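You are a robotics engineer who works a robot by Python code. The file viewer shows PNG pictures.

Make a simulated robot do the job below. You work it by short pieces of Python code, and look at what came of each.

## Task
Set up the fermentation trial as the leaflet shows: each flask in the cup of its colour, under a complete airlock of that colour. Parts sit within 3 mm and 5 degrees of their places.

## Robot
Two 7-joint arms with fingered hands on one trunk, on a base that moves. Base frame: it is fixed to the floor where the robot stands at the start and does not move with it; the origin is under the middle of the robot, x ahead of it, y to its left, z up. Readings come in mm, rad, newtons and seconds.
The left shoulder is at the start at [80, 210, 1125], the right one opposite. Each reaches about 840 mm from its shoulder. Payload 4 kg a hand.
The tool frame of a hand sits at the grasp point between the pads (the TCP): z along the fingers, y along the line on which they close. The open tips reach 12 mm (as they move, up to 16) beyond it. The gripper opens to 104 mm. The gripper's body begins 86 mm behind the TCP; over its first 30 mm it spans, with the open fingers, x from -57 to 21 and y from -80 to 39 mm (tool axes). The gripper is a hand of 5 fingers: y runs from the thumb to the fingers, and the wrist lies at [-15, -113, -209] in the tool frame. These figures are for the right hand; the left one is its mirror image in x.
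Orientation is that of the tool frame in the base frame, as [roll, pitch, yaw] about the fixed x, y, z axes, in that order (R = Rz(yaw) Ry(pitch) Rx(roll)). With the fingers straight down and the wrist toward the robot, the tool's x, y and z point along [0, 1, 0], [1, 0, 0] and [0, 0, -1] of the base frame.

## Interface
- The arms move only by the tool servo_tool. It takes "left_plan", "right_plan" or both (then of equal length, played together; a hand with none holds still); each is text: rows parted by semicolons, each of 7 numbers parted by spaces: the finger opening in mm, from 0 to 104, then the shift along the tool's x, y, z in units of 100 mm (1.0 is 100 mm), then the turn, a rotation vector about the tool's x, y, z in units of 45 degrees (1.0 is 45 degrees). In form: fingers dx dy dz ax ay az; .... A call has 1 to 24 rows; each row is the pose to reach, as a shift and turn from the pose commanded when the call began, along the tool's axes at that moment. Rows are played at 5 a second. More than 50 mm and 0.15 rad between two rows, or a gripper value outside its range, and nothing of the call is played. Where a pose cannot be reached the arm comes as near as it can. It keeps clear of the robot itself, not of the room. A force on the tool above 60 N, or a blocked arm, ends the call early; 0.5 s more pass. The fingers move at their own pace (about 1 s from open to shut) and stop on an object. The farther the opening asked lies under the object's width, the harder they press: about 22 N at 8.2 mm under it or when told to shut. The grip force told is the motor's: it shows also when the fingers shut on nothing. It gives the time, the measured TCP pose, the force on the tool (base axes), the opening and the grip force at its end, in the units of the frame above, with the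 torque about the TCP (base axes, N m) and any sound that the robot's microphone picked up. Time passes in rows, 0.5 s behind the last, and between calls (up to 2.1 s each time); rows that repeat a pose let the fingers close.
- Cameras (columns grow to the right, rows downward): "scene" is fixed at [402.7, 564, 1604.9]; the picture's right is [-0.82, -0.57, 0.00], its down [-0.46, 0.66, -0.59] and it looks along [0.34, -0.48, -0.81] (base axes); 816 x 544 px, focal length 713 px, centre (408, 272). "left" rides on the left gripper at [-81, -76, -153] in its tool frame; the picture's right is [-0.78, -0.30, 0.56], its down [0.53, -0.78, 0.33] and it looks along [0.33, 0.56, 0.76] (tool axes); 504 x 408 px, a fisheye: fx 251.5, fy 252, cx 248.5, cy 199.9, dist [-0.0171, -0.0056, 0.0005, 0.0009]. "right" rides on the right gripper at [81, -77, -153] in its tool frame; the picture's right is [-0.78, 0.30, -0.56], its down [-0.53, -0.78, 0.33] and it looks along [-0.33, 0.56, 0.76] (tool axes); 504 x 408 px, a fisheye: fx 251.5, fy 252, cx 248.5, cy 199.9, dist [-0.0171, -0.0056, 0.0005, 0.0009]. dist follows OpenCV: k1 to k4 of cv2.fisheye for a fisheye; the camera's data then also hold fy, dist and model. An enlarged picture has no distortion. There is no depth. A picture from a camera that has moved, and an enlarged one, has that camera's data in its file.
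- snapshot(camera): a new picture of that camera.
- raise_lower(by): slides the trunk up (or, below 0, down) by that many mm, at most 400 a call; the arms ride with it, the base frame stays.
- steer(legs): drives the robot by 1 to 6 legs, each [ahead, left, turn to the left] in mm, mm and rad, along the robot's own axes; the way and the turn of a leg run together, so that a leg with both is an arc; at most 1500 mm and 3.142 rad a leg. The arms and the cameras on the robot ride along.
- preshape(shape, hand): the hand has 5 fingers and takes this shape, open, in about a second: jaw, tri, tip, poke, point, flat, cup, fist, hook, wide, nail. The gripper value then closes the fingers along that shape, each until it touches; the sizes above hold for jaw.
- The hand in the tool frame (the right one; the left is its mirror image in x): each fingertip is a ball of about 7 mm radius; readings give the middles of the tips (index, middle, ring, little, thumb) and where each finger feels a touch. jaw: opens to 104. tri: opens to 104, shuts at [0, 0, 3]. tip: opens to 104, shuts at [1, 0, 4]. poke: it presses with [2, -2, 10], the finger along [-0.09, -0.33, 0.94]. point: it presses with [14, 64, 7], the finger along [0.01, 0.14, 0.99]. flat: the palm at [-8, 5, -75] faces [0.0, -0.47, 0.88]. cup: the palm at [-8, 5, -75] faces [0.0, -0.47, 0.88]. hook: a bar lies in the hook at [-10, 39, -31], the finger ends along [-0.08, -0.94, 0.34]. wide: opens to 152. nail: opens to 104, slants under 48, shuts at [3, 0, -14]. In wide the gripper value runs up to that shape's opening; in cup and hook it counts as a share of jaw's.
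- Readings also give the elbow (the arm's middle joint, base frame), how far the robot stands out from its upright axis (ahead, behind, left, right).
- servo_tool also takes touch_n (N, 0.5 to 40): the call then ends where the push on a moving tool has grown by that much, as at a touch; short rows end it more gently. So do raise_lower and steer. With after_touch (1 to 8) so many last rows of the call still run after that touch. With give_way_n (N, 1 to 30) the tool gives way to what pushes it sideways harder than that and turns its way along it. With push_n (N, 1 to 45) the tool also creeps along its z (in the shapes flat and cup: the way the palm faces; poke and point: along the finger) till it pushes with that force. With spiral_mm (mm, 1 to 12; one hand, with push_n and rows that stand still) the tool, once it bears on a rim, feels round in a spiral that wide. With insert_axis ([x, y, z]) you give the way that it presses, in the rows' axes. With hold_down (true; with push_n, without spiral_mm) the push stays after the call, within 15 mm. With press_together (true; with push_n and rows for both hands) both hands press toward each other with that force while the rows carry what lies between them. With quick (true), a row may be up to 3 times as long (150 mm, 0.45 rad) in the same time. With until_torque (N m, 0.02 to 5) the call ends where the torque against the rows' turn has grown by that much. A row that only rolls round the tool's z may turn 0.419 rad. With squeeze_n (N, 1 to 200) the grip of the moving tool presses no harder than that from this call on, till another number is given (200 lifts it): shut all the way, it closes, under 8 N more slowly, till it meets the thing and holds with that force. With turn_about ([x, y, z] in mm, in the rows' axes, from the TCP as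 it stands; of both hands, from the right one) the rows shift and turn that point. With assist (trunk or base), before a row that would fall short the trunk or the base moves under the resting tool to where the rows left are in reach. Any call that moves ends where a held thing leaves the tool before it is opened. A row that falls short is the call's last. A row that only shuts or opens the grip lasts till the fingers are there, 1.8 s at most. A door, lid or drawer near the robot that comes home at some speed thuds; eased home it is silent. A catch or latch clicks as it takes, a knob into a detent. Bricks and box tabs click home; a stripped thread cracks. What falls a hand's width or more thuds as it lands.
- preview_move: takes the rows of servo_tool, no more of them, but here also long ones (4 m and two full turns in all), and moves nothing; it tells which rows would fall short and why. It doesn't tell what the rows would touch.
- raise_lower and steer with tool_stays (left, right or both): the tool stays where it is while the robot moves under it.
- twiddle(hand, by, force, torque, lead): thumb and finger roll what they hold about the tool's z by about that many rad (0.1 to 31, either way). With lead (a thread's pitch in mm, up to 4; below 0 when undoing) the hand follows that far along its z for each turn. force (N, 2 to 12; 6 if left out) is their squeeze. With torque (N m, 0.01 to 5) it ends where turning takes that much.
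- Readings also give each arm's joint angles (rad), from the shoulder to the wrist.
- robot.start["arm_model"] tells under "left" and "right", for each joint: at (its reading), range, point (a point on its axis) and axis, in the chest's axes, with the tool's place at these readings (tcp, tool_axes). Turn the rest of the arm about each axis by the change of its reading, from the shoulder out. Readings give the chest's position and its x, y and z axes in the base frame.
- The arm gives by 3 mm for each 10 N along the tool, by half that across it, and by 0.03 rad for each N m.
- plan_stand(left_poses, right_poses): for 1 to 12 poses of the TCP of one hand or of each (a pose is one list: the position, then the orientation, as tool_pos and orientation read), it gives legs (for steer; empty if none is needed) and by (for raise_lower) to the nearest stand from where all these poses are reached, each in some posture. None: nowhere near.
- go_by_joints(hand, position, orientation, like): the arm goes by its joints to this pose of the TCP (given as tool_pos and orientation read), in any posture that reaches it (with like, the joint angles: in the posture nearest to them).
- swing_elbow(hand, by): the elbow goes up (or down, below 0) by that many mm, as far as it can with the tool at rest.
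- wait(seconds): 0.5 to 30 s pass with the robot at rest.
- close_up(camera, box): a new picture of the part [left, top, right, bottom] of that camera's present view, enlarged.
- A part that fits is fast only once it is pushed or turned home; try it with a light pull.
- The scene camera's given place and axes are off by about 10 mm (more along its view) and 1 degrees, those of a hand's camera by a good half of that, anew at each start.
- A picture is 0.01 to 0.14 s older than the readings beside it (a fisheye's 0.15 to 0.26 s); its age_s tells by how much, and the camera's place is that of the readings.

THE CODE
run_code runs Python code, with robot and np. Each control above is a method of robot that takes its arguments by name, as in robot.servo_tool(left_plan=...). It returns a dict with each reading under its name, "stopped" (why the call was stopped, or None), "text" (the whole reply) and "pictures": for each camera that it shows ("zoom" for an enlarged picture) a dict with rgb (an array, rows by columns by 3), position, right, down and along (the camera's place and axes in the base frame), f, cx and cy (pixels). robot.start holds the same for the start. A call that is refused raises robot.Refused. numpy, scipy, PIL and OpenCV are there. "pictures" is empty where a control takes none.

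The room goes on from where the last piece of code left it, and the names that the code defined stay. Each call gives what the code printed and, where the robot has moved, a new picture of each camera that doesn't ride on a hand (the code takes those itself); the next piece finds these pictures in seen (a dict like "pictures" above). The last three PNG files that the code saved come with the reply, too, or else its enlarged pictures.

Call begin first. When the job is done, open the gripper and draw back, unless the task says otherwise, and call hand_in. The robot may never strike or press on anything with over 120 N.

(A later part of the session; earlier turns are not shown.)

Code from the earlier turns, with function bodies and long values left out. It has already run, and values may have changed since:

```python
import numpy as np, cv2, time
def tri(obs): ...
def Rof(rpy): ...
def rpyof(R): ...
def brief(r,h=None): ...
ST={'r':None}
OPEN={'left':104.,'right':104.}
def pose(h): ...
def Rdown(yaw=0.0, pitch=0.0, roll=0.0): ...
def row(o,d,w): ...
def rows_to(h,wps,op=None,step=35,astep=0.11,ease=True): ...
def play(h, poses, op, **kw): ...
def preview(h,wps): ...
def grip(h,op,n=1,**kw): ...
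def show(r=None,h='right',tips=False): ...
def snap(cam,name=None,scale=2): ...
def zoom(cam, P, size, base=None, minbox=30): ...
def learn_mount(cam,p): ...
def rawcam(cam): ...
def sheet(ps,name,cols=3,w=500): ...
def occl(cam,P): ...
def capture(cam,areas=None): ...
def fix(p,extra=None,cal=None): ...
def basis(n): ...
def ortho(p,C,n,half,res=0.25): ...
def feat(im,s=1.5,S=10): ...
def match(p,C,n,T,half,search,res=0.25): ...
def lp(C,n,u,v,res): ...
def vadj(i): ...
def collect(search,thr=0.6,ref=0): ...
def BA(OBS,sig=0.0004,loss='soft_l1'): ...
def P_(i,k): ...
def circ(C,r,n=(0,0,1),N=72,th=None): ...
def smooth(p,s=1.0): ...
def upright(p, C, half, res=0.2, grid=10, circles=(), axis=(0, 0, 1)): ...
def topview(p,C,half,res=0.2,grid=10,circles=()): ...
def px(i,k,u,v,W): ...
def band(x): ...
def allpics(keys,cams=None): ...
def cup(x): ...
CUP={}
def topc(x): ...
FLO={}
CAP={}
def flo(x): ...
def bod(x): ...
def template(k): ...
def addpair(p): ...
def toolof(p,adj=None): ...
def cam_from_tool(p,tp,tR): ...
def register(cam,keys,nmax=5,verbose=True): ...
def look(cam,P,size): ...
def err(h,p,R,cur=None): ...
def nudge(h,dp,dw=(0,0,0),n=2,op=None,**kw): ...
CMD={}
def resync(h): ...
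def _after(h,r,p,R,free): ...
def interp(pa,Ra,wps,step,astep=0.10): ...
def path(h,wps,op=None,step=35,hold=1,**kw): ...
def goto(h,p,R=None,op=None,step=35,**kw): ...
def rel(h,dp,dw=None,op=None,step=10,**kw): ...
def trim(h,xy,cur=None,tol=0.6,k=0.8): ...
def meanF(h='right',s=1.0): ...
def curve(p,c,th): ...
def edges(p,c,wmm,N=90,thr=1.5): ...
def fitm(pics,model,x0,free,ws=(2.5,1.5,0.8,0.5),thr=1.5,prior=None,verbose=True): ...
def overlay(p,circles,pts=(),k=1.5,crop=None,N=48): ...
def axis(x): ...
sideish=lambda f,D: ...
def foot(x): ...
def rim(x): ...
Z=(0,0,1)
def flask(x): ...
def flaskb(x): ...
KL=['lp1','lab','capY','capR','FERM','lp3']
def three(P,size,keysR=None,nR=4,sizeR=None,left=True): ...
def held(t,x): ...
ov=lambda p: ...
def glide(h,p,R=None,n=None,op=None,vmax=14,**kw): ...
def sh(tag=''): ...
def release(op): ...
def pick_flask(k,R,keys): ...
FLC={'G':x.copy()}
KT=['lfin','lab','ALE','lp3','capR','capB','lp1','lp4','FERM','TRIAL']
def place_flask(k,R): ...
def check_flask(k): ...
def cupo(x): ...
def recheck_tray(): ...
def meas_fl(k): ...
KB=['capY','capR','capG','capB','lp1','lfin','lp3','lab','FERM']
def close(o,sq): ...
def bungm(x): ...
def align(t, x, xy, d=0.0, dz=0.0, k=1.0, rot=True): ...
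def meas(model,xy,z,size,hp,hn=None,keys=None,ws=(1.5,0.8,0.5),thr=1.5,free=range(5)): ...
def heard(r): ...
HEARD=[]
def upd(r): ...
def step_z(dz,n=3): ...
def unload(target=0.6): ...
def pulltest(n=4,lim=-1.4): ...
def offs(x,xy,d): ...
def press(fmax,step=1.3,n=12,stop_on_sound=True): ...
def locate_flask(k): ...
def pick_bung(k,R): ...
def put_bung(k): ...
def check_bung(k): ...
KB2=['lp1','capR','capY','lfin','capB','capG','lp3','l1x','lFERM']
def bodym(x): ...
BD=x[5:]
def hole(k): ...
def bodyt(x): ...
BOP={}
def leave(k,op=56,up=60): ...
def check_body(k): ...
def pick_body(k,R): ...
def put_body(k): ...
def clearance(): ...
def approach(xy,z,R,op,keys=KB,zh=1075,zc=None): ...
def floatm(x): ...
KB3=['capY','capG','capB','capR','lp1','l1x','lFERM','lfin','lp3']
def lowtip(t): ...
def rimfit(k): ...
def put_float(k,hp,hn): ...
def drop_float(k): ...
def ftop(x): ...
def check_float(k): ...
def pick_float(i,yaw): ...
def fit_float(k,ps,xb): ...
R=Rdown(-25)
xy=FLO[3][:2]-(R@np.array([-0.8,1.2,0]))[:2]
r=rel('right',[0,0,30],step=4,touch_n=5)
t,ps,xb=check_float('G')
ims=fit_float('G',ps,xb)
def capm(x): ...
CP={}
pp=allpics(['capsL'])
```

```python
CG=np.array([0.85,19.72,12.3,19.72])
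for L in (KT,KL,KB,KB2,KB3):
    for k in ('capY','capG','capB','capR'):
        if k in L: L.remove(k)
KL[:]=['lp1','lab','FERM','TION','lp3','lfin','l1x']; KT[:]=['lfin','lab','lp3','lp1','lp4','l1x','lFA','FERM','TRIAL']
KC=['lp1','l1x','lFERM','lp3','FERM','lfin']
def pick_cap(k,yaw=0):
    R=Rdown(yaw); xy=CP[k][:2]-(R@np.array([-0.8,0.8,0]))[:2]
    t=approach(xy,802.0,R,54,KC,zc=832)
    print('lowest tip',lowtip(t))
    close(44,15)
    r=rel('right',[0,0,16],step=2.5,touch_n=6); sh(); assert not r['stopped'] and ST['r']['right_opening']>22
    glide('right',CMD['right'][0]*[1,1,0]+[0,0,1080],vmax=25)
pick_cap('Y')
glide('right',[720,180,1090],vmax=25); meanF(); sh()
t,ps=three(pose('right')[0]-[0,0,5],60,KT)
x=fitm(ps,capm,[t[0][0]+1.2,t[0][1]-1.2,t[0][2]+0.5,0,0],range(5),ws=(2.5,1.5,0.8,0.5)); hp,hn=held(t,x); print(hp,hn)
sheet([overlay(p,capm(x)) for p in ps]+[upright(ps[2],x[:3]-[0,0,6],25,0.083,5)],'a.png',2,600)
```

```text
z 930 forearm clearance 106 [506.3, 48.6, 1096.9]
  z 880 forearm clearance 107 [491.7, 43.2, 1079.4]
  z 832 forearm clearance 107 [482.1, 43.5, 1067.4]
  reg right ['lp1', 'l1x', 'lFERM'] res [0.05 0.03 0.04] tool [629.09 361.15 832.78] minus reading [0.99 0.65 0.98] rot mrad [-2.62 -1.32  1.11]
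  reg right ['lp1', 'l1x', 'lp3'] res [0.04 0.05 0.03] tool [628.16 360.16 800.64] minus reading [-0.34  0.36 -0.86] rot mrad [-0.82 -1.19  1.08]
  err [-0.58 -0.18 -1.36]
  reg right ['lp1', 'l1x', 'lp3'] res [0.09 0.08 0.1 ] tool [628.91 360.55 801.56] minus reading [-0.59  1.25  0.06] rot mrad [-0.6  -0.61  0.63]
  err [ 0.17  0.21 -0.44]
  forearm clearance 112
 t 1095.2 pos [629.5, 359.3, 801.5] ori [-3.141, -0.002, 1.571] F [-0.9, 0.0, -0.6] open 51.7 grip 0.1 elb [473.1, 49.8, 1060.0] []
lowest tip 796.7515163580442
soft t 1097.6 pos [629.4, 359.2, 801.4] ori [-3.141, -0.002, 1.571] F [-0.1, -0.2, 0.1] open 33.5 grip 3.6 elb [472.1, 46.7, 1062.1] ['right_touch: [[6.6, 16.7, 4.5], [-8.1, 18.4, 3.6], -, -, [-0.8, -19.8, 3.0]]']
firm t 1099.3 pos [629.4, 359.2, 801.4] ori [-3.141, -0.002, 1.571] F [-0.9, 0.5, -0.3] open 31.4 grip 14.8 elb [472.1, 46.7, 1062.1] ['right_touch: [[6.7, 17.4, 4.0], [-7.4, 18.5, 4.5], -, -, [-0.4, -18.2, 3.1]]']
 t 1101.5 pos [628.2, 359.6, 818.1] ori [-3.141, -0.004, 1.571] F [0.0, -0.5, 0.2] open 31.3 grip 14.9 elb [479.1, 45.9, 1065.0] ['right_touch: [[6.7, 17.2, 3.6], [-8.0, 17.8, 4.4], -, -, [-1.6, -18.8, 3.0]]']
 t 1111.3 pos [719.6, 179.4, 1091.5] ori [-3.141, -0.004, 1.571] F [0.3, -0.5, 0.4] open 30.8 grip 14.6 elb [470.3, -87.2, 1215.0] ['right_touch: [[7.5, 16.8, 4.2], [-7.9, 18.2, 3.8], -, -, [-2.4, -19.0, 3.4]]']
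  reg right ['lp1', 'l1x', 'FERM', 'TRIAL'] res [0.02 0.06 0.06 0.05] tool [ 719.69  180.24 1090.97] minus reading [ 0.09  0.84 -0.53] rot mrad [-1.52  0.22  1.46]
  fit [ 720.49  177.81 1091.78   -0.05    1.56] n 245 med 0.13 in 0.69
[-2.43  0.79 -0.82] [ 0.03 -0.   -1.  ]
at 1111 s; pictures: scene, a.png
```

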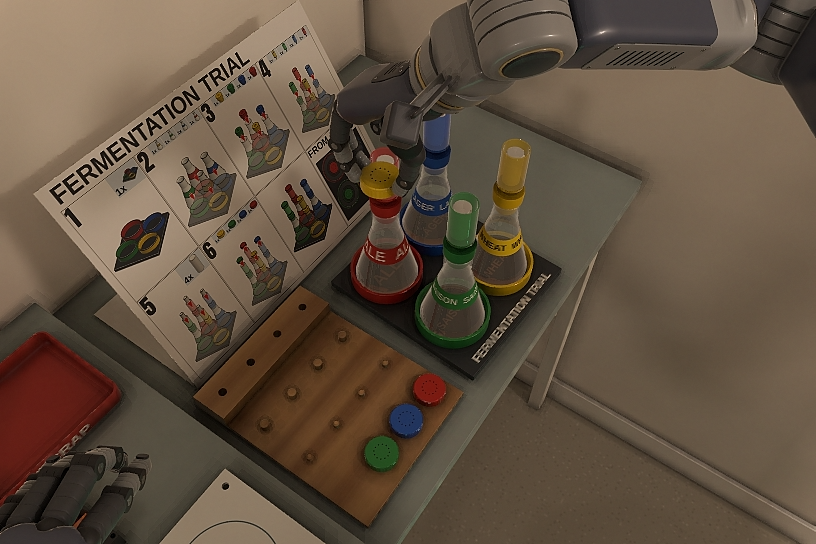

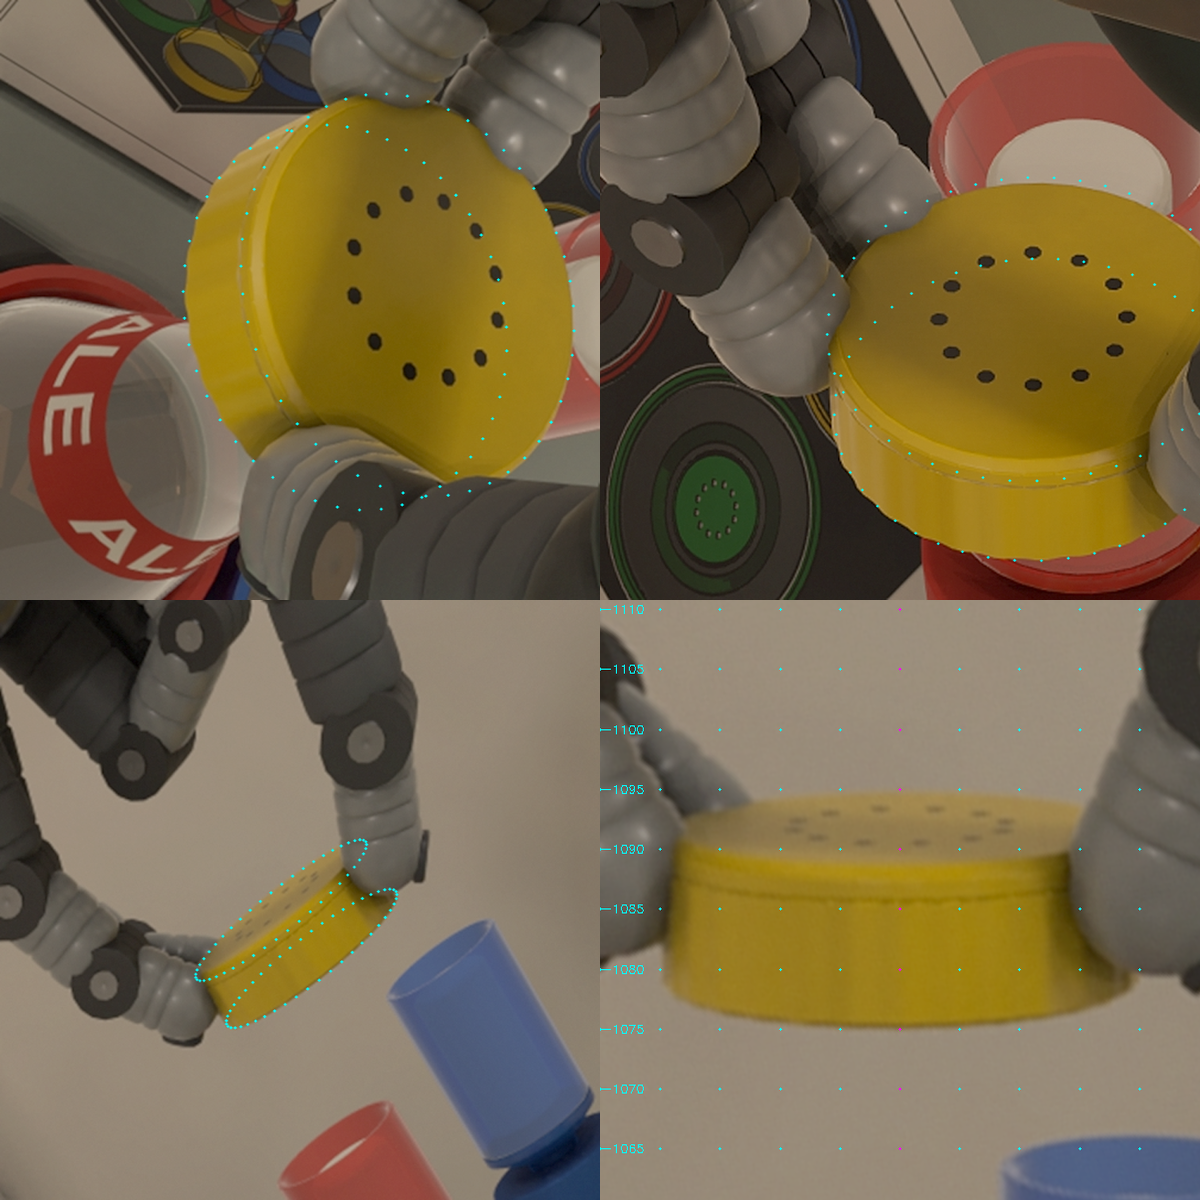

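```python
lib21=r'''
def rimfit2(k):
    f=BOP[k][:2]; pb=[look(c,[*f,985],100) for c in ('right','scene','left')]
    m=lambda x:[bodyt(x)[1],(np.array(x[:3]),BD[0],Z,lambda f,D:f>0.0),(np.array([x[0],x[1],954.]),19.5,Z,lambda f,D:f>0.0)]
    xb=fitm(pb,m,[*f,1019.75,0,0],range(2),ws=(1.2,0.8,0.5)); return xb
def put_cap(k,hp,hn):
    f=BOP[k][:2]; R=Rdown(0)
    glide('right',[*f,1085],R,vmax=25); glide('right',[*(f-(R@hp)[:2]),1019.8+14+12.5+hp[2]],R); sh()
    t,ps,x=meas(capm,f,1032,85,hp,hn,ws=(2.5,1.5,0.8,0.5)); hp,hn=held(t,x); print('held',hp,hn)
    put_cap.ps=ps; put_cap.x=x; assert fitm.q[2]>0.55
    xb=rimfit2(k); print('body moved',xb[:2]-f); assert np.linalg.norm(xb[:2]-f)<1.0; f=(xb[:2]+f)/2
    align(t,x,f,10,dz=-(x[2]-12.5-1019.8-3.5))
    for i in range(4):
        t,ps,x=meas(capm,f,1028,85,hp,hn); hp,hn=held(t,x); e=offs(x,f,11); print('off',e,'gap',x[2]-12.5-1019.8)
        if np.linalg.norm(e)<0.7 and np.hypot(x[3],x[4])<1.3: break
        if i<3: align(t,x,f,10,k=0.7,rot=np.hypot(x[3],x[4])>=1.3)
    put_cap.ps=ps; put_cap.x=x; assert np.linalg.norm(e)<1.2
    n0=len(HEARD)
    r=rel('right',[-0.5*e[0],-0.5*e[1],-(x[2]-12.5-1019.8)-3.5],step=0.9,touch_n=4); sh(); F=meanF(); print(F)
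    t,ps,x=meas(capm,f,1022,85,hp,hn); hp,hn=held(t,x); e=offs(x,f,8); print('off',e,'depth',1019.8-(x[2]-12.5)); put_cap.ps=ps; put_cap.x=x
    assert not r['stopped'] and F[2]<2 and np.hypot(x[3],x[4])<3
    r=rel('right',[-0.6*e[0],-0.6*e[1],-(x[2]-1024.0)],step=0.9,touch_n=4); sh(); F=meanF(); print(F)
    ok=len(HEARD)>n0 or press(13,step=1.1); print('snapped',ok); sh()
    t,ps,x=meas(capm,f,1018,85,hp,hn); print('off',offs(x,f,8),'top',x[2]); put_cap.ps=ps; put_cap.x=x
    return ok
'''
open('lib21.py','w').write(lib21); exec(lib21)
try: ok=put_cap('Y',hp,hn)
finally: sheet([overlay(p,capm(put_cap.x)) for p in put_cap.ps],'a.png',3,600)
```

```text
t 1116.2 pos [660.7, 0.9, 1046.0] ori [3.138, 0.004, 1.573] F [-0.5, 0.4, -0.5] open 30.2 grip 14.9 elb [288.5, -138.6, 1162.1] ['right_touch: [[6.8, 17.3, 3.6], [-7.9, 19.5, 4.5], -, -, [-0.8, -19.2, 3.0]]']
  reg right ['lab', 'lp3', 'lp1', 'lp4'] res [0.04 0.09 0.05 0.06] tool [ 660.26    1.27 1045.23] minus reading [-0.44  0.37 -0.87] rot mrad [ 0.67  0.12 -1.38]
  fit [ 660.87   -0.65 1046.35    0.94    0.01] n 249 med 0.12 in 0.77
held [-1.92  0.61 -1.11] [-0.    0.02 -1.  ]
  fit [ 661.47   -1.15 1019.75    0.      0.  ] n 372 med 0.15 in 0.60
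body moved [ 0.2  -0.09]
  reg right ['lab', 'lp3', 'lp4', 'lFA'] res [0.11 0.19 0.04 0.06] tool [ 661.34    1.09 1034.73] minus reading [ 0.84 -0.01 -0.17] rot mrad [ 0.01 -0.22  0.75]
  fit [ 661.74   -0.81 1035.67   -0.11   -0.08] n 255 med 0.15 in 0.71
off [0.39 0.31] gap 3.374047473640985
 t 1121.4 pos [660.0, 0.4, 1028.6] ori [3.123, -0.001, 1.572] F [-0.2, -0.2, -0.6] open 30.4 grip 15.3 elb [277.9, -131.1, 1147.5] ['right_touch: [[7.8, 16.8, 4.1], [-8.0, 18.0, 3.8], -, -, [-1.2, -18.4, 2.8]]']
[ 0.17  0.04 -0.16]
  reg right ['lab', 'lp3', 'lp4', 'lFA'] res [0.11 0.1  0.06 0.1 ] tool [ 660.91    1.14 1027.7 ] minus reading [ 1.01  0.74 -1.  ] rot mrad [-1.06 -1.66  0.8 ]
  fit [ 661.49   -0.18 1028.91   -0.26   -1.2 ] n 248 med 0.13 in 0.76
off [0.15 1.08] depth 3.3884669262238276
 t 1125.0 pos [660.3, -0.7, 1023.0] ori [3.123, -0.001, 1.572] F [-0.1, 0.0, 0.5] open 30.3 grip 15.1 elb [273.0, -128.7, 1142.1] ['right_touch: [[8.3, 16.8, 4.1], [-7.2, 17.8, 3.8], -, -, [0.3, -19.5, 3.1]]']
[0.09 0.1  0.06]
  dz -1.1 z 1022.5 F [0.55 0.3  0.06]
  dz -1.1 z 1022.0 F [0.31 0.4  0.58]
  dz -1.1 z 1021.8 F [-0.4  -0.23  3.32]
  dz -1.1 z 1021.5 F [-0.5   0.27  5.48]
  dz -1.1 z 1021.1 F [-0.62  0.22  7.11]
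  dz -1.1 z 1020.9 F [-0.51 -0.53  7.57]
  dz -1.1 z 1020.1 F [-0.44 -0.35  9.87]
  >>> 1136.5 ['heard: snap']
  dz -1.1 z 1019.8 F [-0.32 -0.53 11.19]
snapped True
 t 1137.2 pos [660.5, -0.1, 1019.8] ori [3.115, 0.004, 1.572] F [-0.4, 0.0, 11.4] open 31.0 grip 15.1 elb [274.8, -128.6, 1141.2] ['right_touch: [[7.1, 16.5, 2.9], [-7.0, 18.1, 3.1], -, -, [-1.0, -19.9, 2.5]]']
  reg right ['lab', 'lp3', 'lp4', 'lFA'] res [0.12 0.16 0.06 0.11] tool [ 660.8     0.59 1019.35] minus reading [ 0.3   0.69 -0.45] rot mrad [ 1.78 -0.22  0.33]
  fit [ 660.84   -1.19 1022.62    0.82    1.03] n 247 med 0.14 in 0.76
off [-0.65 -0.24] top 1022.6181183112612
at 1138 s; pictures: scene, a.png
```

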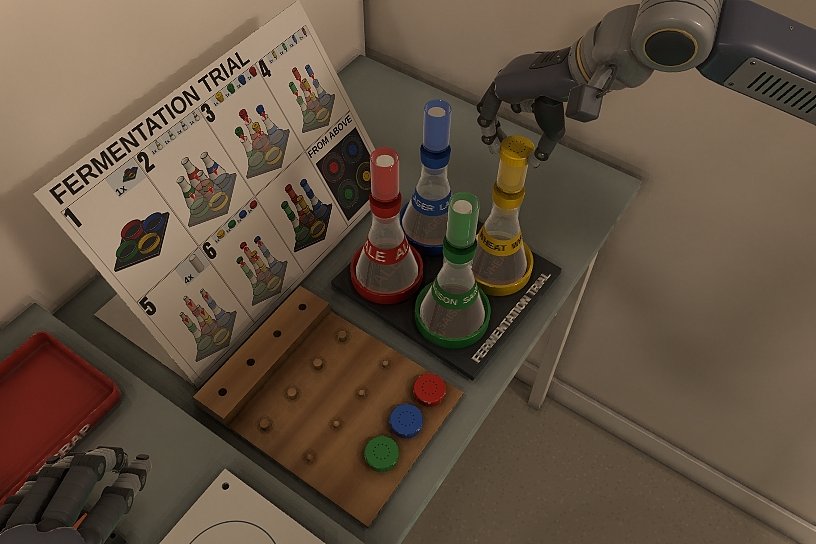

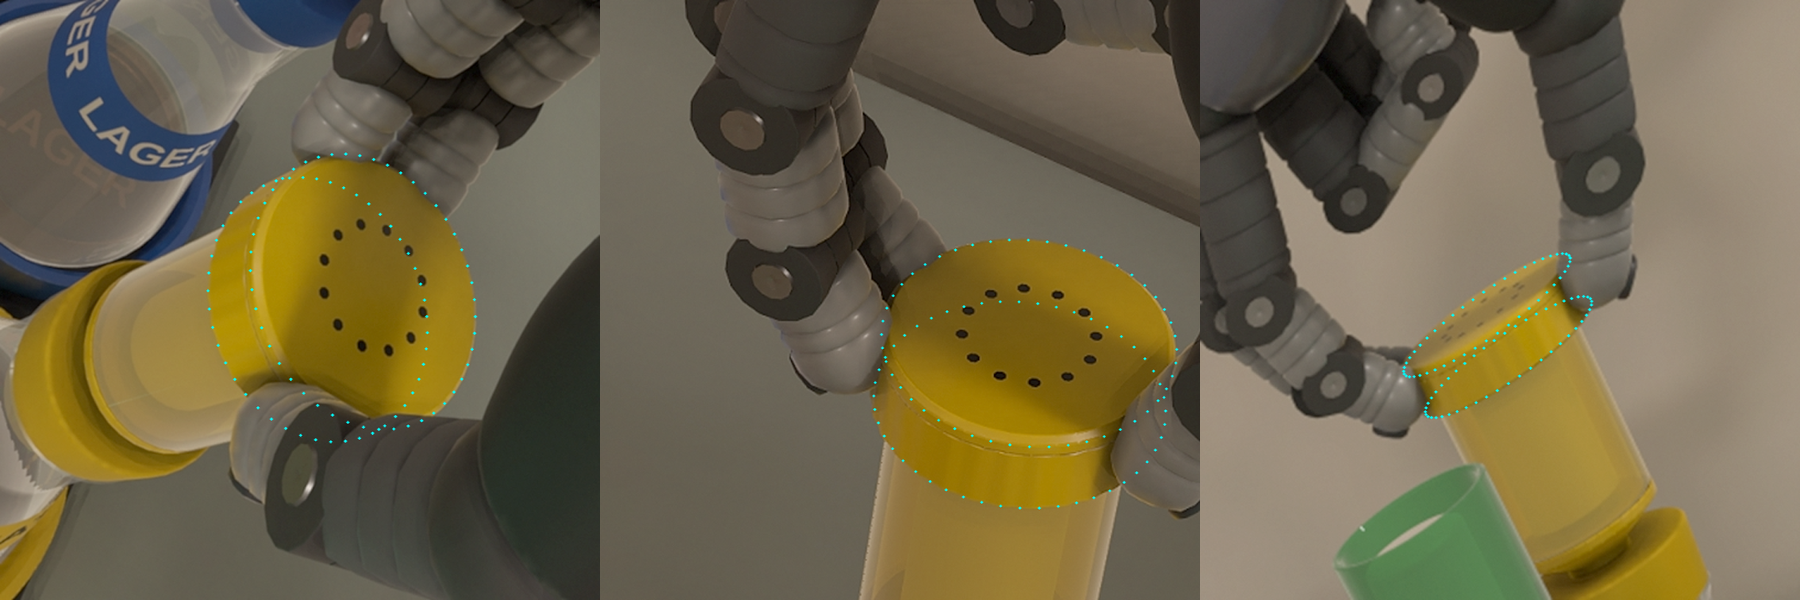

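```python
CPP={}
def leave_cap(k):
    unload(3.0); release(56); resync('right'); glide('right',CMD['right'][0]+[0,0,50]); glide('right',CMD['right'][0]+[0,0,8],Rdown(0)); sh()
def check_cap(k):
    t,ps=locate_flask(k); f=FLC[k][:2]; ps=[look(c,[*f,995],110) for c in ('right','scene','left')]
    x=fitm(ps,capm,[*f,1022.7,0,0],range(5),ws=(1.5,0.8,0.5)); CPP[k]=x
    return [overlay(p,capm(x)) for p in ps if p is not None]
leave_cap('Y'); ims=check_cap('Y'); sheet(ims,'a.png',3,600)
pick_cap('G')
try: ok=put_cap('G',np.array([-1.9,0.7,-1.0]),np.array([0,0.01,-1.]))
finally: sheet(ims+[overlay(p,capm(put_cap.x)) for p in put_cap.ps],'a.png',3,600)
if ok:
    leave_cap('G'); sheet(ims+check_cap('G'),'a.png',3,600)
```

```text
dz 3.3 z 1020.5 F [-0.22  0.28  6.17]
  dz 1.9 z 1021.6 F [-0.07  0.52  3.98]
  dz 1.2 z 1021.8 F [0.69 0.34 2.18]
 t 1148.3 pos [660.1, -0.8, 1079.1] ori [-3.141, 0.002, 1.572] F [0.0, -0.4, 0.1] open 54.5 grip 0.0 elb [298.2, -145.0, 1180.7] []
  reg right ['lab', 'lp3', 'lp1', 'lp4'] res [0.12 0.08 0.   0.04] tool [ 660.36    0.15 1078.44] minus reading [ 0.26  1.05 -0.76] rot mrad [0.25 0.54 0.6 ]
  fit [661.54  -1.09 792.85   0.     0.  ] n 239 med 0.06 in 0.98
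Y flask off cup centre [ 0.99 -0.14]
  fit [ 661.21   -0.79 1023.29   -0.11    1.06] n 279 med 0.11 in 0.90
  z 930 forearm clearance 124 [512.6, -3.8, 1146.6]
  z 880 forearm clearance 109 [504.8, -0.9, 1125.8]
  z 832 forearm clearance 101 [494.5, 4.2, 1107.0]
  reg right ['lp1', 'l1x', 'lp3'] res [0.02 0.09 0.06] tool [630.17 311.46 833.11] minus reading [0.07 1.66 0.91] rot mrad [-0.37 -0.69  0.79]
  reg right ['lp1', 'lp3', 'lfin'] res [0.01 0.08 0.14] tool [628.54 310.52 801.25] minus reading [0.74 0.32 0.25] rot mrad [-0.19  1.03  0.76]
  err [-0.49  0.21 -0.75]
  forearm clearance 101
 t 1161.9 pos [627.8, 310.2, 801.0] ori [-3.141, 0.003, 1.572] F [0.2, -0.1, -0.4] open 54.2 grip 0.0 elb [487.0, 8.0, 1100.8] []
lowest tip 796.3191111686843
soft t 1163.7 pos [628.0, 310.2, 801.1] ori [-3.141, 0.003, 1.572] F [-0.7, 0.0, 0.2] open 34.5 grip 3.4 elb [487.9, 6.4, 1096.6] ['right_touch: [-, [-7.6, 18.3, 4.1], -, -, [-0.7, -18.8, 4.0]]']
firm t 1165.4 pos [628.0, 310.2, 801.2] ori [-3.141, 0.003, 1.572] F [-0.9, -0.9, -0.8] open 30.8 grip 10.7 elb [487.9, 6.4, 1096.6] ['right_touch: [[5.8, 15.9, 4.3], [-7.8, 18.5, 3.9], -, -, [-0.2, -19.1, 3.0]]']
 t 1167.6 pos [628.0, 308.5, 816.1] ori [-3.141, 0.005, 1.563] F [0.8, -0.7, 0.0] open 30.7 grip 10.5 elb [489.0, 6.5, 1103.9] ['right_touch: [[6.4, 16.3, 4.0], [-8.1, 19.2, 4.3], -, -, [0.2, -19.3, 3.5]]']
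 t 1177.1 pos [664.4, 104.7, 1044.0] ori [3.138, -0.003, 1.572] F [-0.9, -0.4, 0.1] open 30.7 grip 10.7 elb [358.8, -132.9, 1183.3] ['right_touch: [[7.4, 15.7, 4.0], [-9.0, 18.0, 4.2], -, -, [-0.5, -19.0, 2.7]]']
  reg right ['lfin', 'lp3', 'lp1', 'lp4'] res [0.11 0.06 0.04 0.01] tool [ 664.49  105.89 1044.54] minus reading [-0.01  1.09  0.34] rot mrad [-0.4  -0.59  1.1 ]
  fit [ 664.81  101.88 1046.44   -0.07   -0.19] n 243 med 0.15 in 0.70
held [-4.    0.32 -1.91] [-0.  0. -1.]
  fit [ 665.69  102.99 1019.75    0.      0.  ] n 362 med 0.21 in 0.57
body moved [ 0.36 -1.09]
Traceback (most recent call last):
  File "code70", line 10, in <module>
    try: ok=put_cap('G',np.array([-1.9,0.7,-1.0]),np.array([0,0.01,-1.]))
            ~~~~~~~^^^^^^^^^^^^^^^^^^^^^^^^^^^^^^^^^^^^^^^^^^^^^^^^^^^^^^
AssertionError
at 1178 s; pictures: scene, a.png
```

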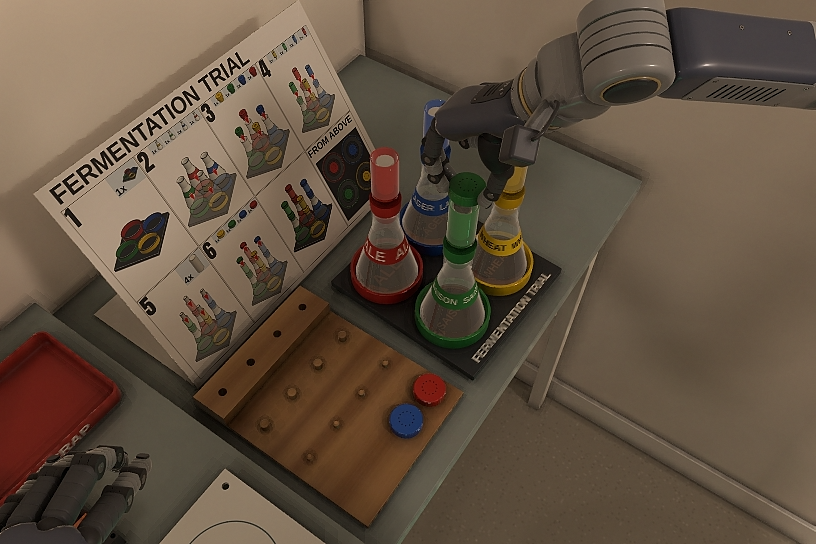

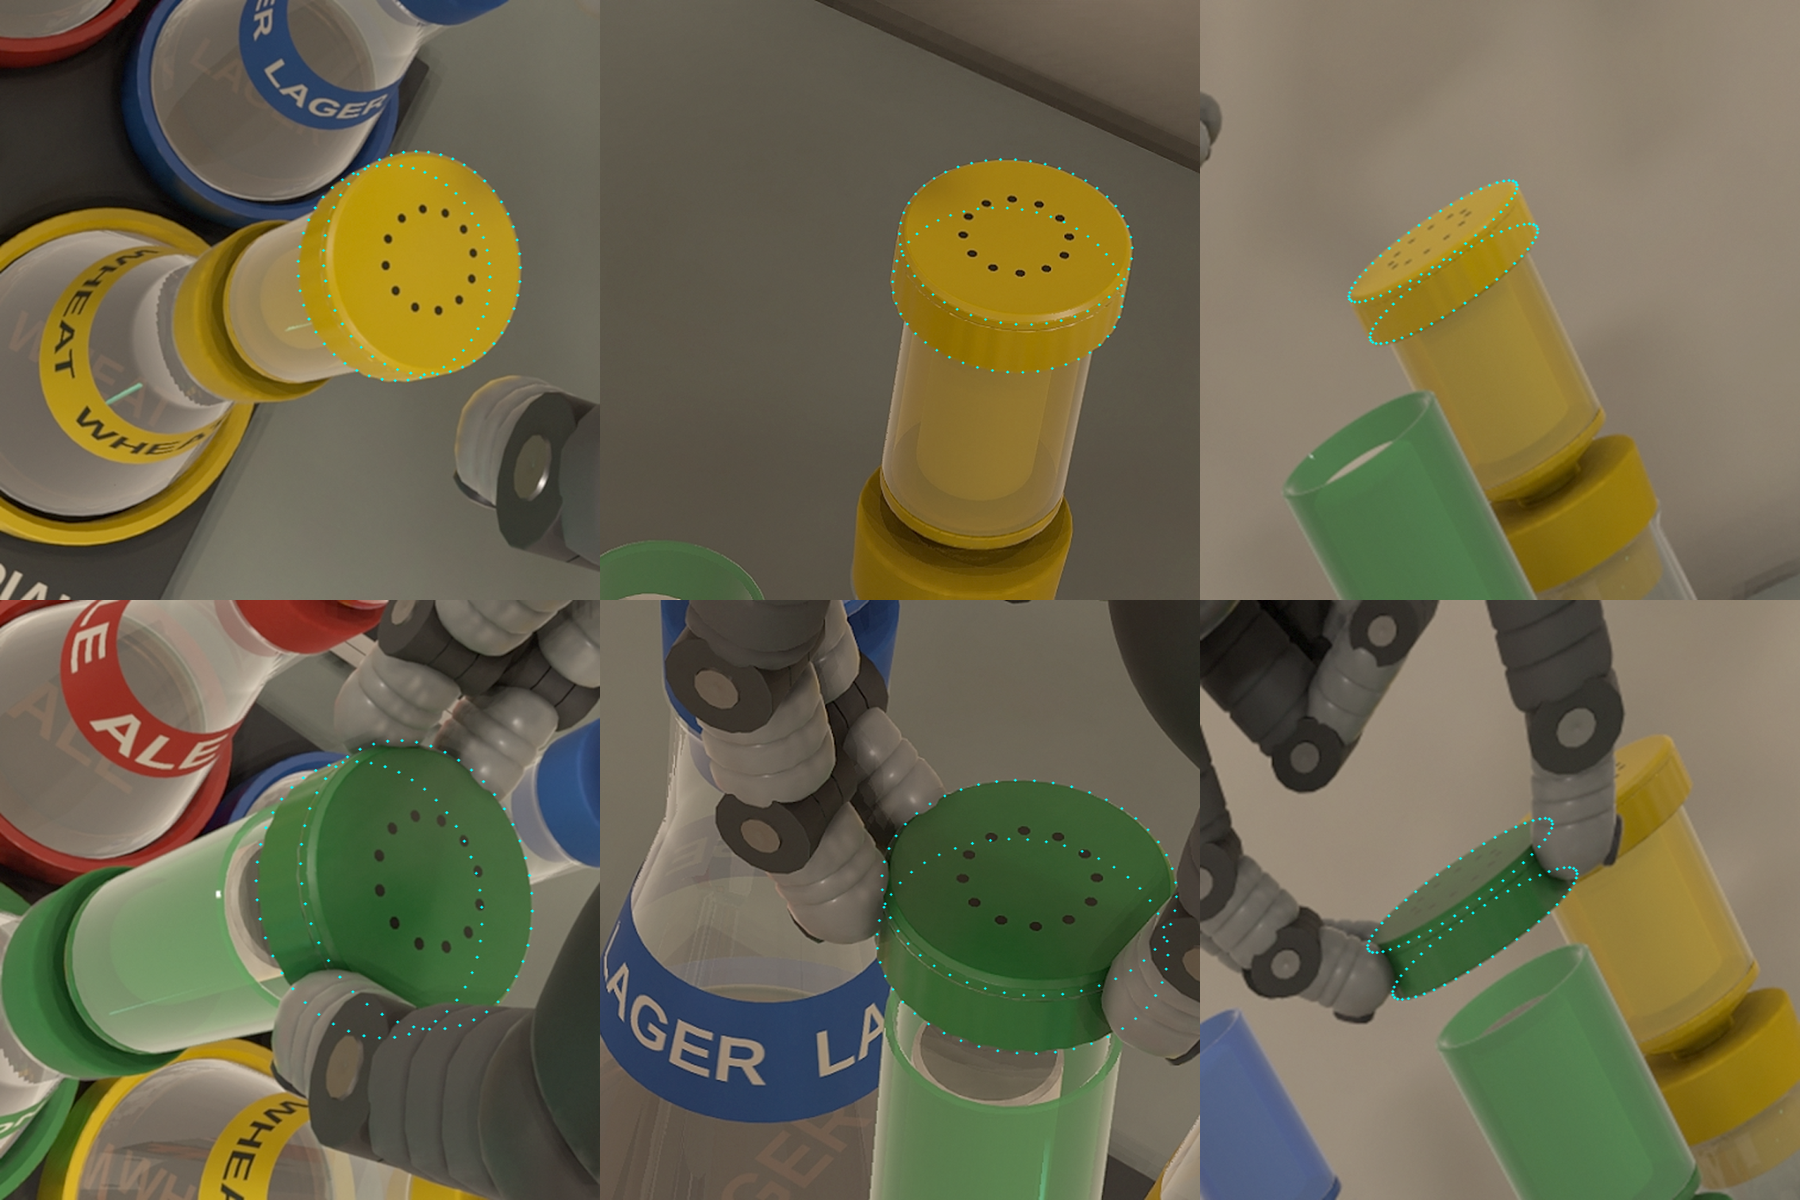

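```python
def rimfit2(k):
    c=FLC[k][:2]; pb=[look(cam,[*c,885],130) for cam in ('right','scene','left')]
    return fitm(pb,flaskb,[*c,792.9,0,0],range(3),ws=(1.5,1,0.6),thr=2)
print(rimfit2('G'),FLC['G'],BOP['G'])
src=open('lib21.py').read()
src=src[src.index('def put_cap'):].replace("def put_cap(k,hp,hn):","def put_cap(k,hp,hn,here=False):").replace("    glide('right',[*f,1085],R,vmax=25); glide(","    if not here: glide('right',[*f,1085],R,vmax=25); glide(")
src=src.replace("print('body moved',xb[:2]-f); assert np.linalg.norm(xb[:2]-f)<1.0; f=(xb[:2]+f)/2","print('flask minus rim',xb[:2]-f); assert np.linalg.norm(xb[:2]-f)<1.0")
exec(src)
try: ok=put_cap('G',np.array([-4,0.3,-1.9]),np.array([0,0.0,-1.]),here=True)
finally: sheet([overlay(p,capm(put_cap.x)) for p in put_cap.ps],'a.png',3,600)
if ok:
    leave_cap('G'); sheet(check_cap('G'),'b.png',3,600)
```

```text
fit [665.35 103.9  792.85   0.     0.  ] n 242 med 0.06 in 1.00
[665.35 103.9  792.85   0.     0.  ] [665.47 104.06 792.9    0.     0.  ] [ 665.33  104.08 1019.72    0.05   -0.15]
  reg right ['lfin', 'lp3', 'lp1', 'lp4'] res [0.11 0.06 0.05 0.02] tool [ 664.47  105.83 1044.6 ] minus reading [-0.03  1.13  0.4 ] rot mrad [-0.7  -0.67  1.32]
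  fit [ 664.79  101.87 1046.54   -0.03   -0.15] n 242 med 0.15 in 0.69
held [-3.96  0.31 -1.95] [-0.  0. -1.]
  fit [665.37 103.88 792.84   0.     0.  ] n 242 med 0.05 in 1.00
flask minus rim [ 0.03 -0.2 ]
  reg right ['lfin', 'lp3', 'lp1', 'lp4'] res [0.13 0.08 0.04 0.02] tool [ 664.55  108.37 1034.24] minus reading [-0.25  1.17 -0.66] rot mrad [-0.65  0.14  0.92]
  fit [ 664.91  104.61 1035.95   -0.16   -0.18] n 243 med 0.12 in 0.74
off [-0.4   0.57] gap 3.6485042835856802
 t 1182.7 pos [665.5, 107.5, 1028.5] ori [3.138, -0.003, 1.572] F [-0.2, -0.1, 0.0] open 30.7 grip 10.4 elb [358.6, -130.9, 1175.6] ['right_touch: [[7.5, 16.4, 4.6], [-8.5, 17.9, 4.8], -, -, [-1.5, -18.8, 3.1]]']
[ 0.13 -0.09 -0.09]
  reg right ['lfin', 'lp3', 'lp1', 'lp4'] res [0.1  0.08 0.04 0.02] tool [ 665.17  108.08 1027.5 ] minus reading [-0.33  0.48 -1.  ] rot mrad [-0.9   0.63  0.63]
  fit [ 665.31  104.08 1029.15   -0.36    0.03] n 243 med 0.13 in 0.74
off [0.03 0.  ] depth 3.152664449794429
 t 1186.2 pos [664.8, 107.0, 1022.3] ori [3.138, -0.003, 1.572] F [-0.7, -0.4, 0.5] open 30.7 grip 10.6 elb [356.9, -133.4, 1173.4] ['right_touch: [[7.5, 15.6, 3.5], [-7.8, 17.8, 3.7], -, -, [-0.6, -18.8, 3.0]]']
[ 0.15 -0.02  0.04]
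  dz -1.1 z 1021.2 F [ 0.11 -0.43  0.53]
  dz -1.1 z 1021.0 F [ 0.26 -0.63  1.88]
  dz -1.1 z 1020.1 F [ 0.28 -0.26  3.22]
  dz -1.1 z 1019.7 F [-0.42  0.18  5.82]
  dz -1.1 z 1019.5 F [-0.05 -0.34  7.7 ]
  dz -1.1 z 1020.3 F [-0.5  -0.7   8.69]
  dz -1.1 z 1020.1 F [-0.43 -1.11  9.97]
  >>> 1198.5 ['heard: snap']
  dz -1.1 z 1018.1 F [-0.5  -1.08 11.83]
snapped True
 t 1199.2 pos [665.2, 108.3, 1018.1] ori [3.131, 0.0, 1.573] F [-0.1, -0.8, 10.5] open 31.6 grip 15.1 elb [354.3, -129.1, 1167.4] ['right_touch: [[7.3, 15.0, 3.0], [-9.1, 18.0, 2.9], -, -, [-1.3, -19.0, 3.0]]']
  reg right ['lfin', 'lp3', 'lp1', 'lp4'] res [0.13 0.07 0.05 0.03] tool [ 665.55  108.89 1018.68] minus reading [0.35 0.49 0.58] rot mrad [ 0.63 -0.82  0.59]
  fit [ 665.95  104.1  1022.42   -0.53    0.62] n 224 med 0.10 in 0.81
off [ 0.69 -0.06] top 1022.4228304335495
  dz 3.4 z 1018.7 F [0.18 0.03 5.77]
  dz 1.7 z 1020.4 F [-0.12  0.19  4.58]
  dz 1.4 z 1020.0 F [-0.11  0.34  2.08]
 t 1210.0 pos [664.2, 108.5, 1078.9] ori [-3.136, 0.003, 1.572] F [0.6, 0.1, -0.6] open 55.4 grip 0.1 elb [377.6, -136.4, 1205.5] []
  reg right ['lfin', 'lp3', 'lp1', 'l1x'] res [0.18 0.1  0.06 0.07] tool [ 664.95  108.55 1078.54] minus reading [ 0.75 -0.05 -0.36] rot mrad [-0.59  0.15  0.21]
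  fit [665.32 104.13 792.99   0.     0.  ] n 242 med 0.08 in 0.97
G flask off cup centre [-0.67  1.  ]
  fit [ 665.2   104.3  1023.13   -0.45    1.71] n 276 med 0.10 in 0.83
at 1211 s; pictures: scene, a.png, b.png
```

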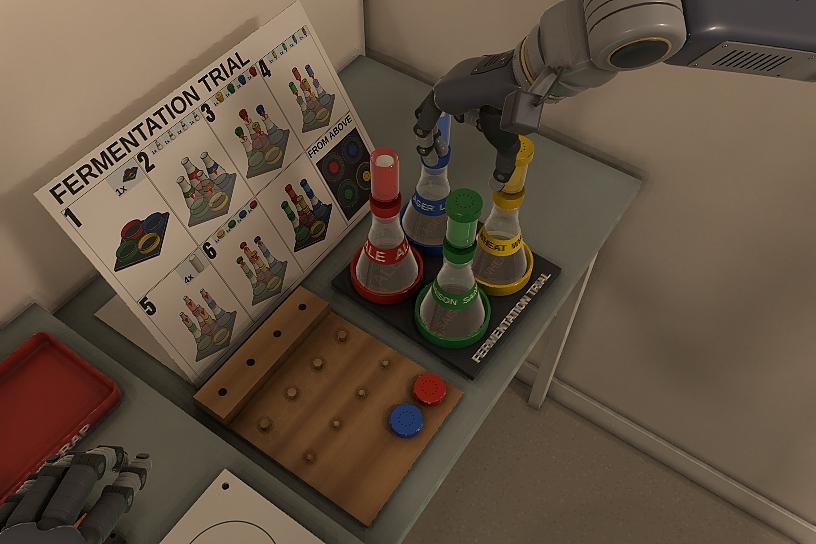

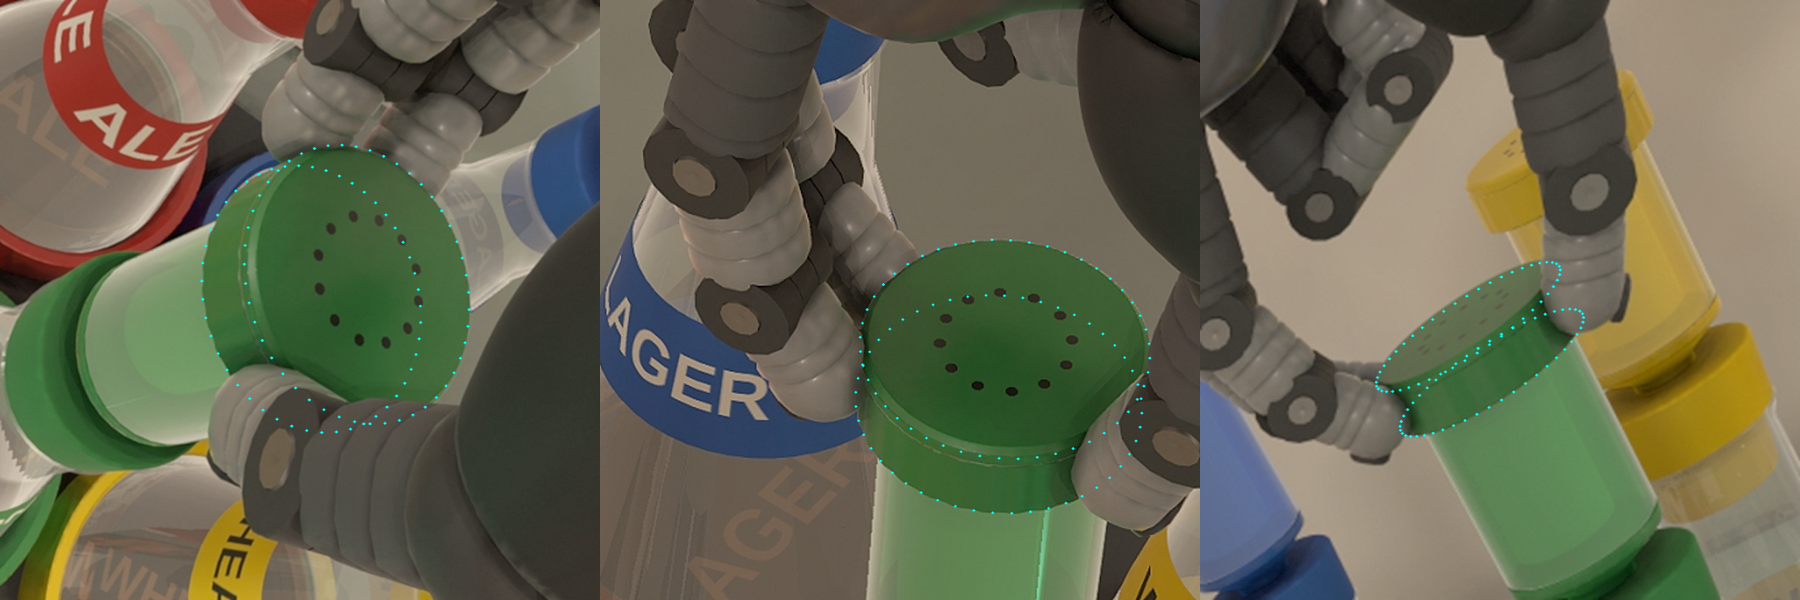

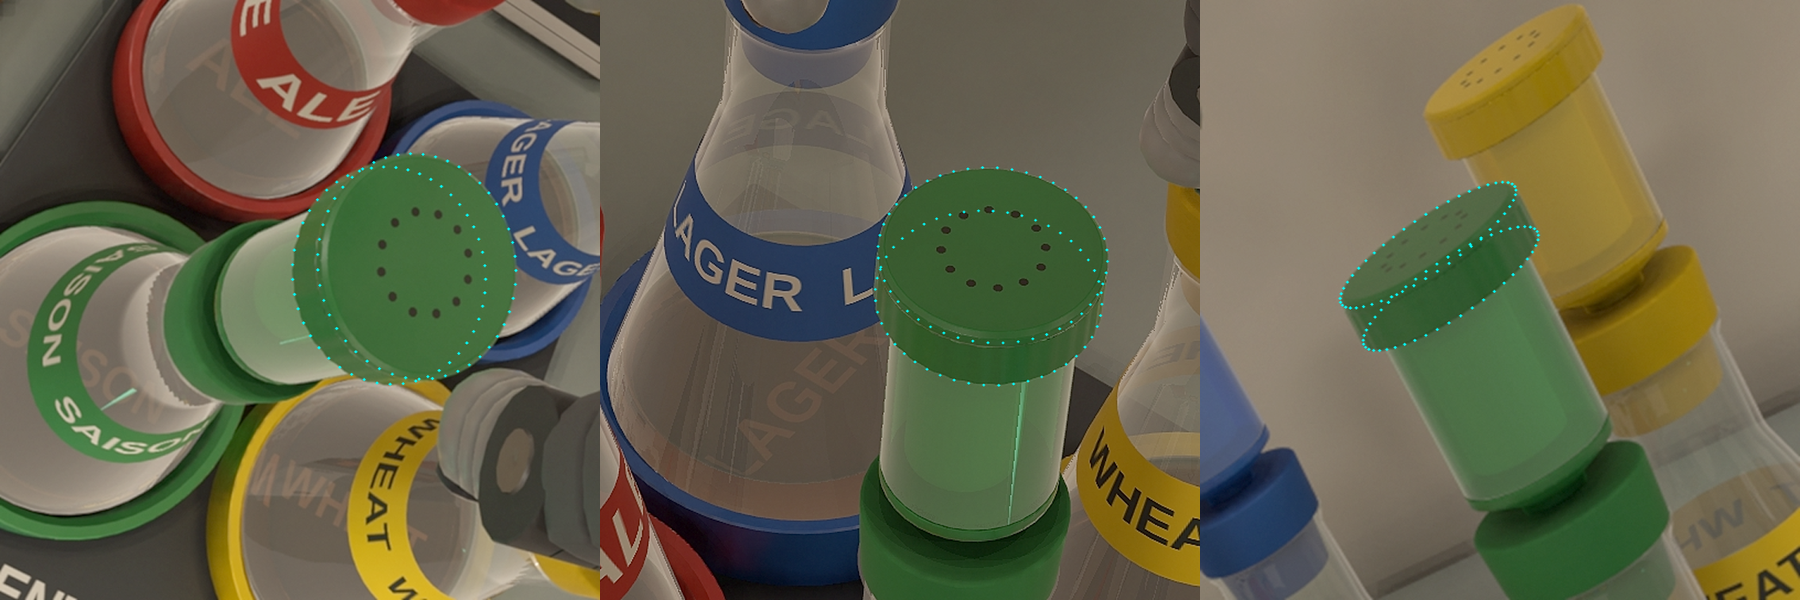

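```python
def above(k,z=1065):
    c=CUP[k][:2]; glide('right',[c[0]+70,c[1]-78,z],Rdown(0),vmax=22); meanF(s=0.5)
    t=register('right',KT,5); register('left',KL,4,verbose=False)
    pc=look('right',[*c,815],135); pf=look('right',[*c,1013],50)
    xc=fitm([pc],lambda x:[(np.array(x[:3]),x[3],Z,'all')],[*CUP[k][:4]],[0,1],ws=(1.2,0.8,0.5),thr=3)
    return t,pc,pf,xc
t,pc,pf,xc=above('B')
ps=[pf,look('scene',[*BOP['B'][:2],1010],60),look('left',[*BOP['B'][:2],990],90)]
xb=fitm(ps[:1],lambda x:[(np.array(x[:3]),BD[0],Z,'all')],[*BOP['B'][:2],1019.75],[0,1],ws=(1.2,0.8,0.5))
xfl=fitm(ps[:1],lambda x:[(np.array(x[:3]),x[3],Z,'all')],[xb[0]+.7,xb[1]+.8,1012.7,10.47],[0,1],ws=(0.8,0.5,0.4))
print('body-cup',xb[:2]-xc[:2],'float-body',xfl[:2]-xb[:2],'float-cup',xfl[:2]-xc[:2],np.linalg.norm(xfl[:2]-xc[:2]))
sheet([topview(pc,xc[:3],55,0.185,10,[(xc[:3],xc[3])]),topview(pf,xfl[:3],20,0.067,5,[(xfl[:3],10.47),(xb[:3],BD[0])]),upright(ps[2],[*xb[:2],990],35,0.117,5)],'a.png',3,600)
```

```text
reg right ['lfin', 'lab', 'lp3', 'lp4', 'lFA'] res [0.05 0.12 0.15 0.06 0.11] tool [ 840.79  -85.64 1064.99] minus reading [ 1.19  0.06 -0.61] rot mrad [ 0.16 -0.55 -0.15]
  fit [770.44  -6.59 815.52  48.89] n 90 med 0.13 in 0.90
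  fit [ 772.04   -5.98 1019.75] n 87 med 0.03 in 0.85
  fit [ 772.63   -4.96 1012.7    10.47] n 90 med 0.07 in 0.98
body-cup [1.6  0.62] float-body [0.59 1.01] float-cup [2.19 1.63] 2.727840836310519
at 1216 s; pictures: scene, a.png
```

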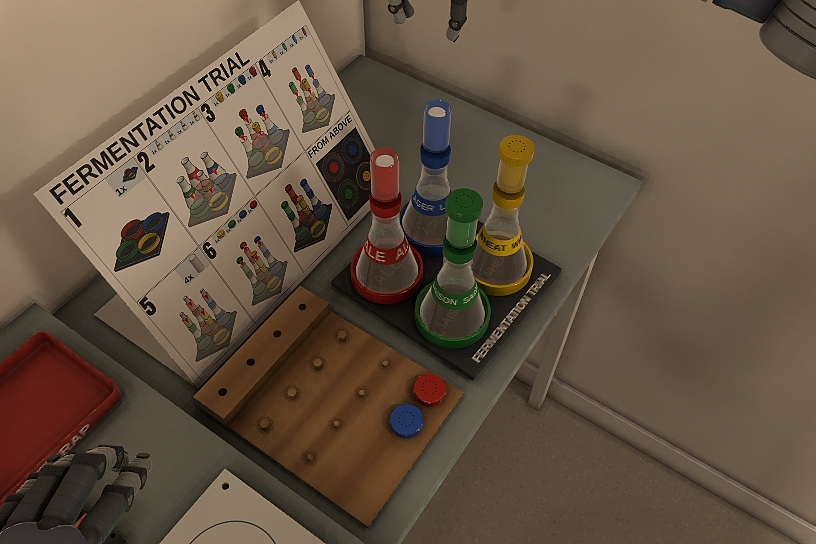

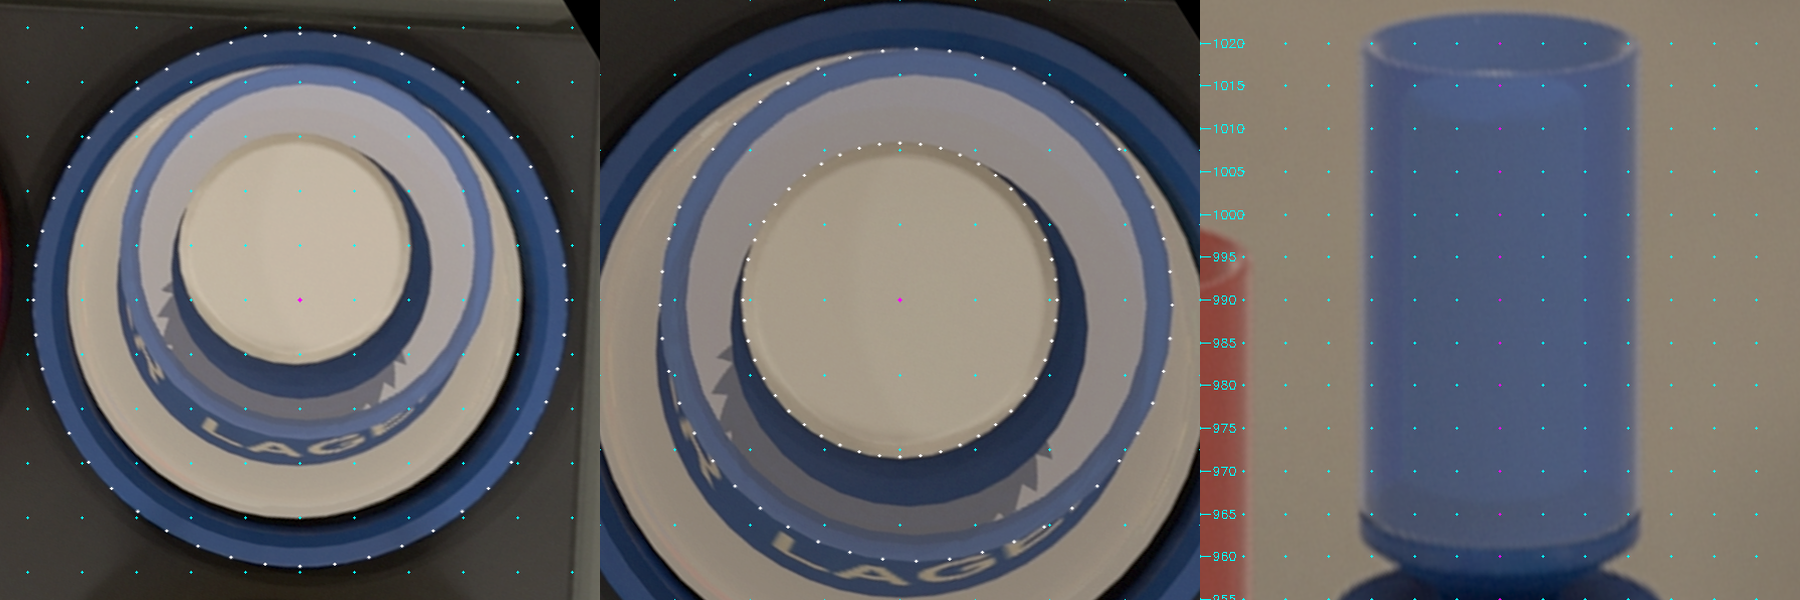

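```python
RS=Rdown(0,0,45); fB=FLC['B'][:2].copy()
print(preview('right',[([772,-45,1090],RS),([772,-45,950],RS),([772,-8.5,917.5],RS)]))
glide('right',[790,-50,1095],Rdown(0))
upd(robot.preshape(shape='tip',hand='right')); OPEN['right']=104; grip('right',64)
glide('right',[772,-42,1095],RS); sh()
def wrist(): tp,tR=pose('right'); return tp+tR@np.array([-15,-113,-209.])
print('wrist',wrist(),clearance())
r=goto('right',[772,-42,1000],RS,step=6,touch_n=5); sh(); print('wrist',wrist(),clearance())
register('left',KL,4,verbose=False)
sheet([look('scene',[740,-40,1020],300),look('left',[740,-40,1020],300)],'a.png',2,800); snap('right','r.png')
```

```text
every row is in reach
right fingertips at the last pose, as now bent (base frame): [[809.0, 1.0, 921.0], [809.0, -11.0, 908.0], [766.0, -64.0, 938.0], [764.0, -77.0, 935.0], [738.0, -5.0, 915.0]]
 t 1225.4 pos [772.5, -40.7, 1094.7] ori [3.139, -0.782, 1.568] F [-0.3, 0.1, -1.1] open 62.8 grip 0.2 elb [378.3, -116.1, 1148.9] []
wrist [ 658.52 -198.1  1232.21] 197.83335454761064
 t 1230.0 pos [772.3, -41.7, 1001.3] ori [3.139, -0.782, 1.568] F [0.2, 0.3, -0.3] open 62.8 grip 0.0 elb [375.8, -96.2, 1109.6] []
wrist [ 658.32 -199.1  1138.81] 145.94554253901984
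at 1230 s; pictures: scene, a.png, r.png
```

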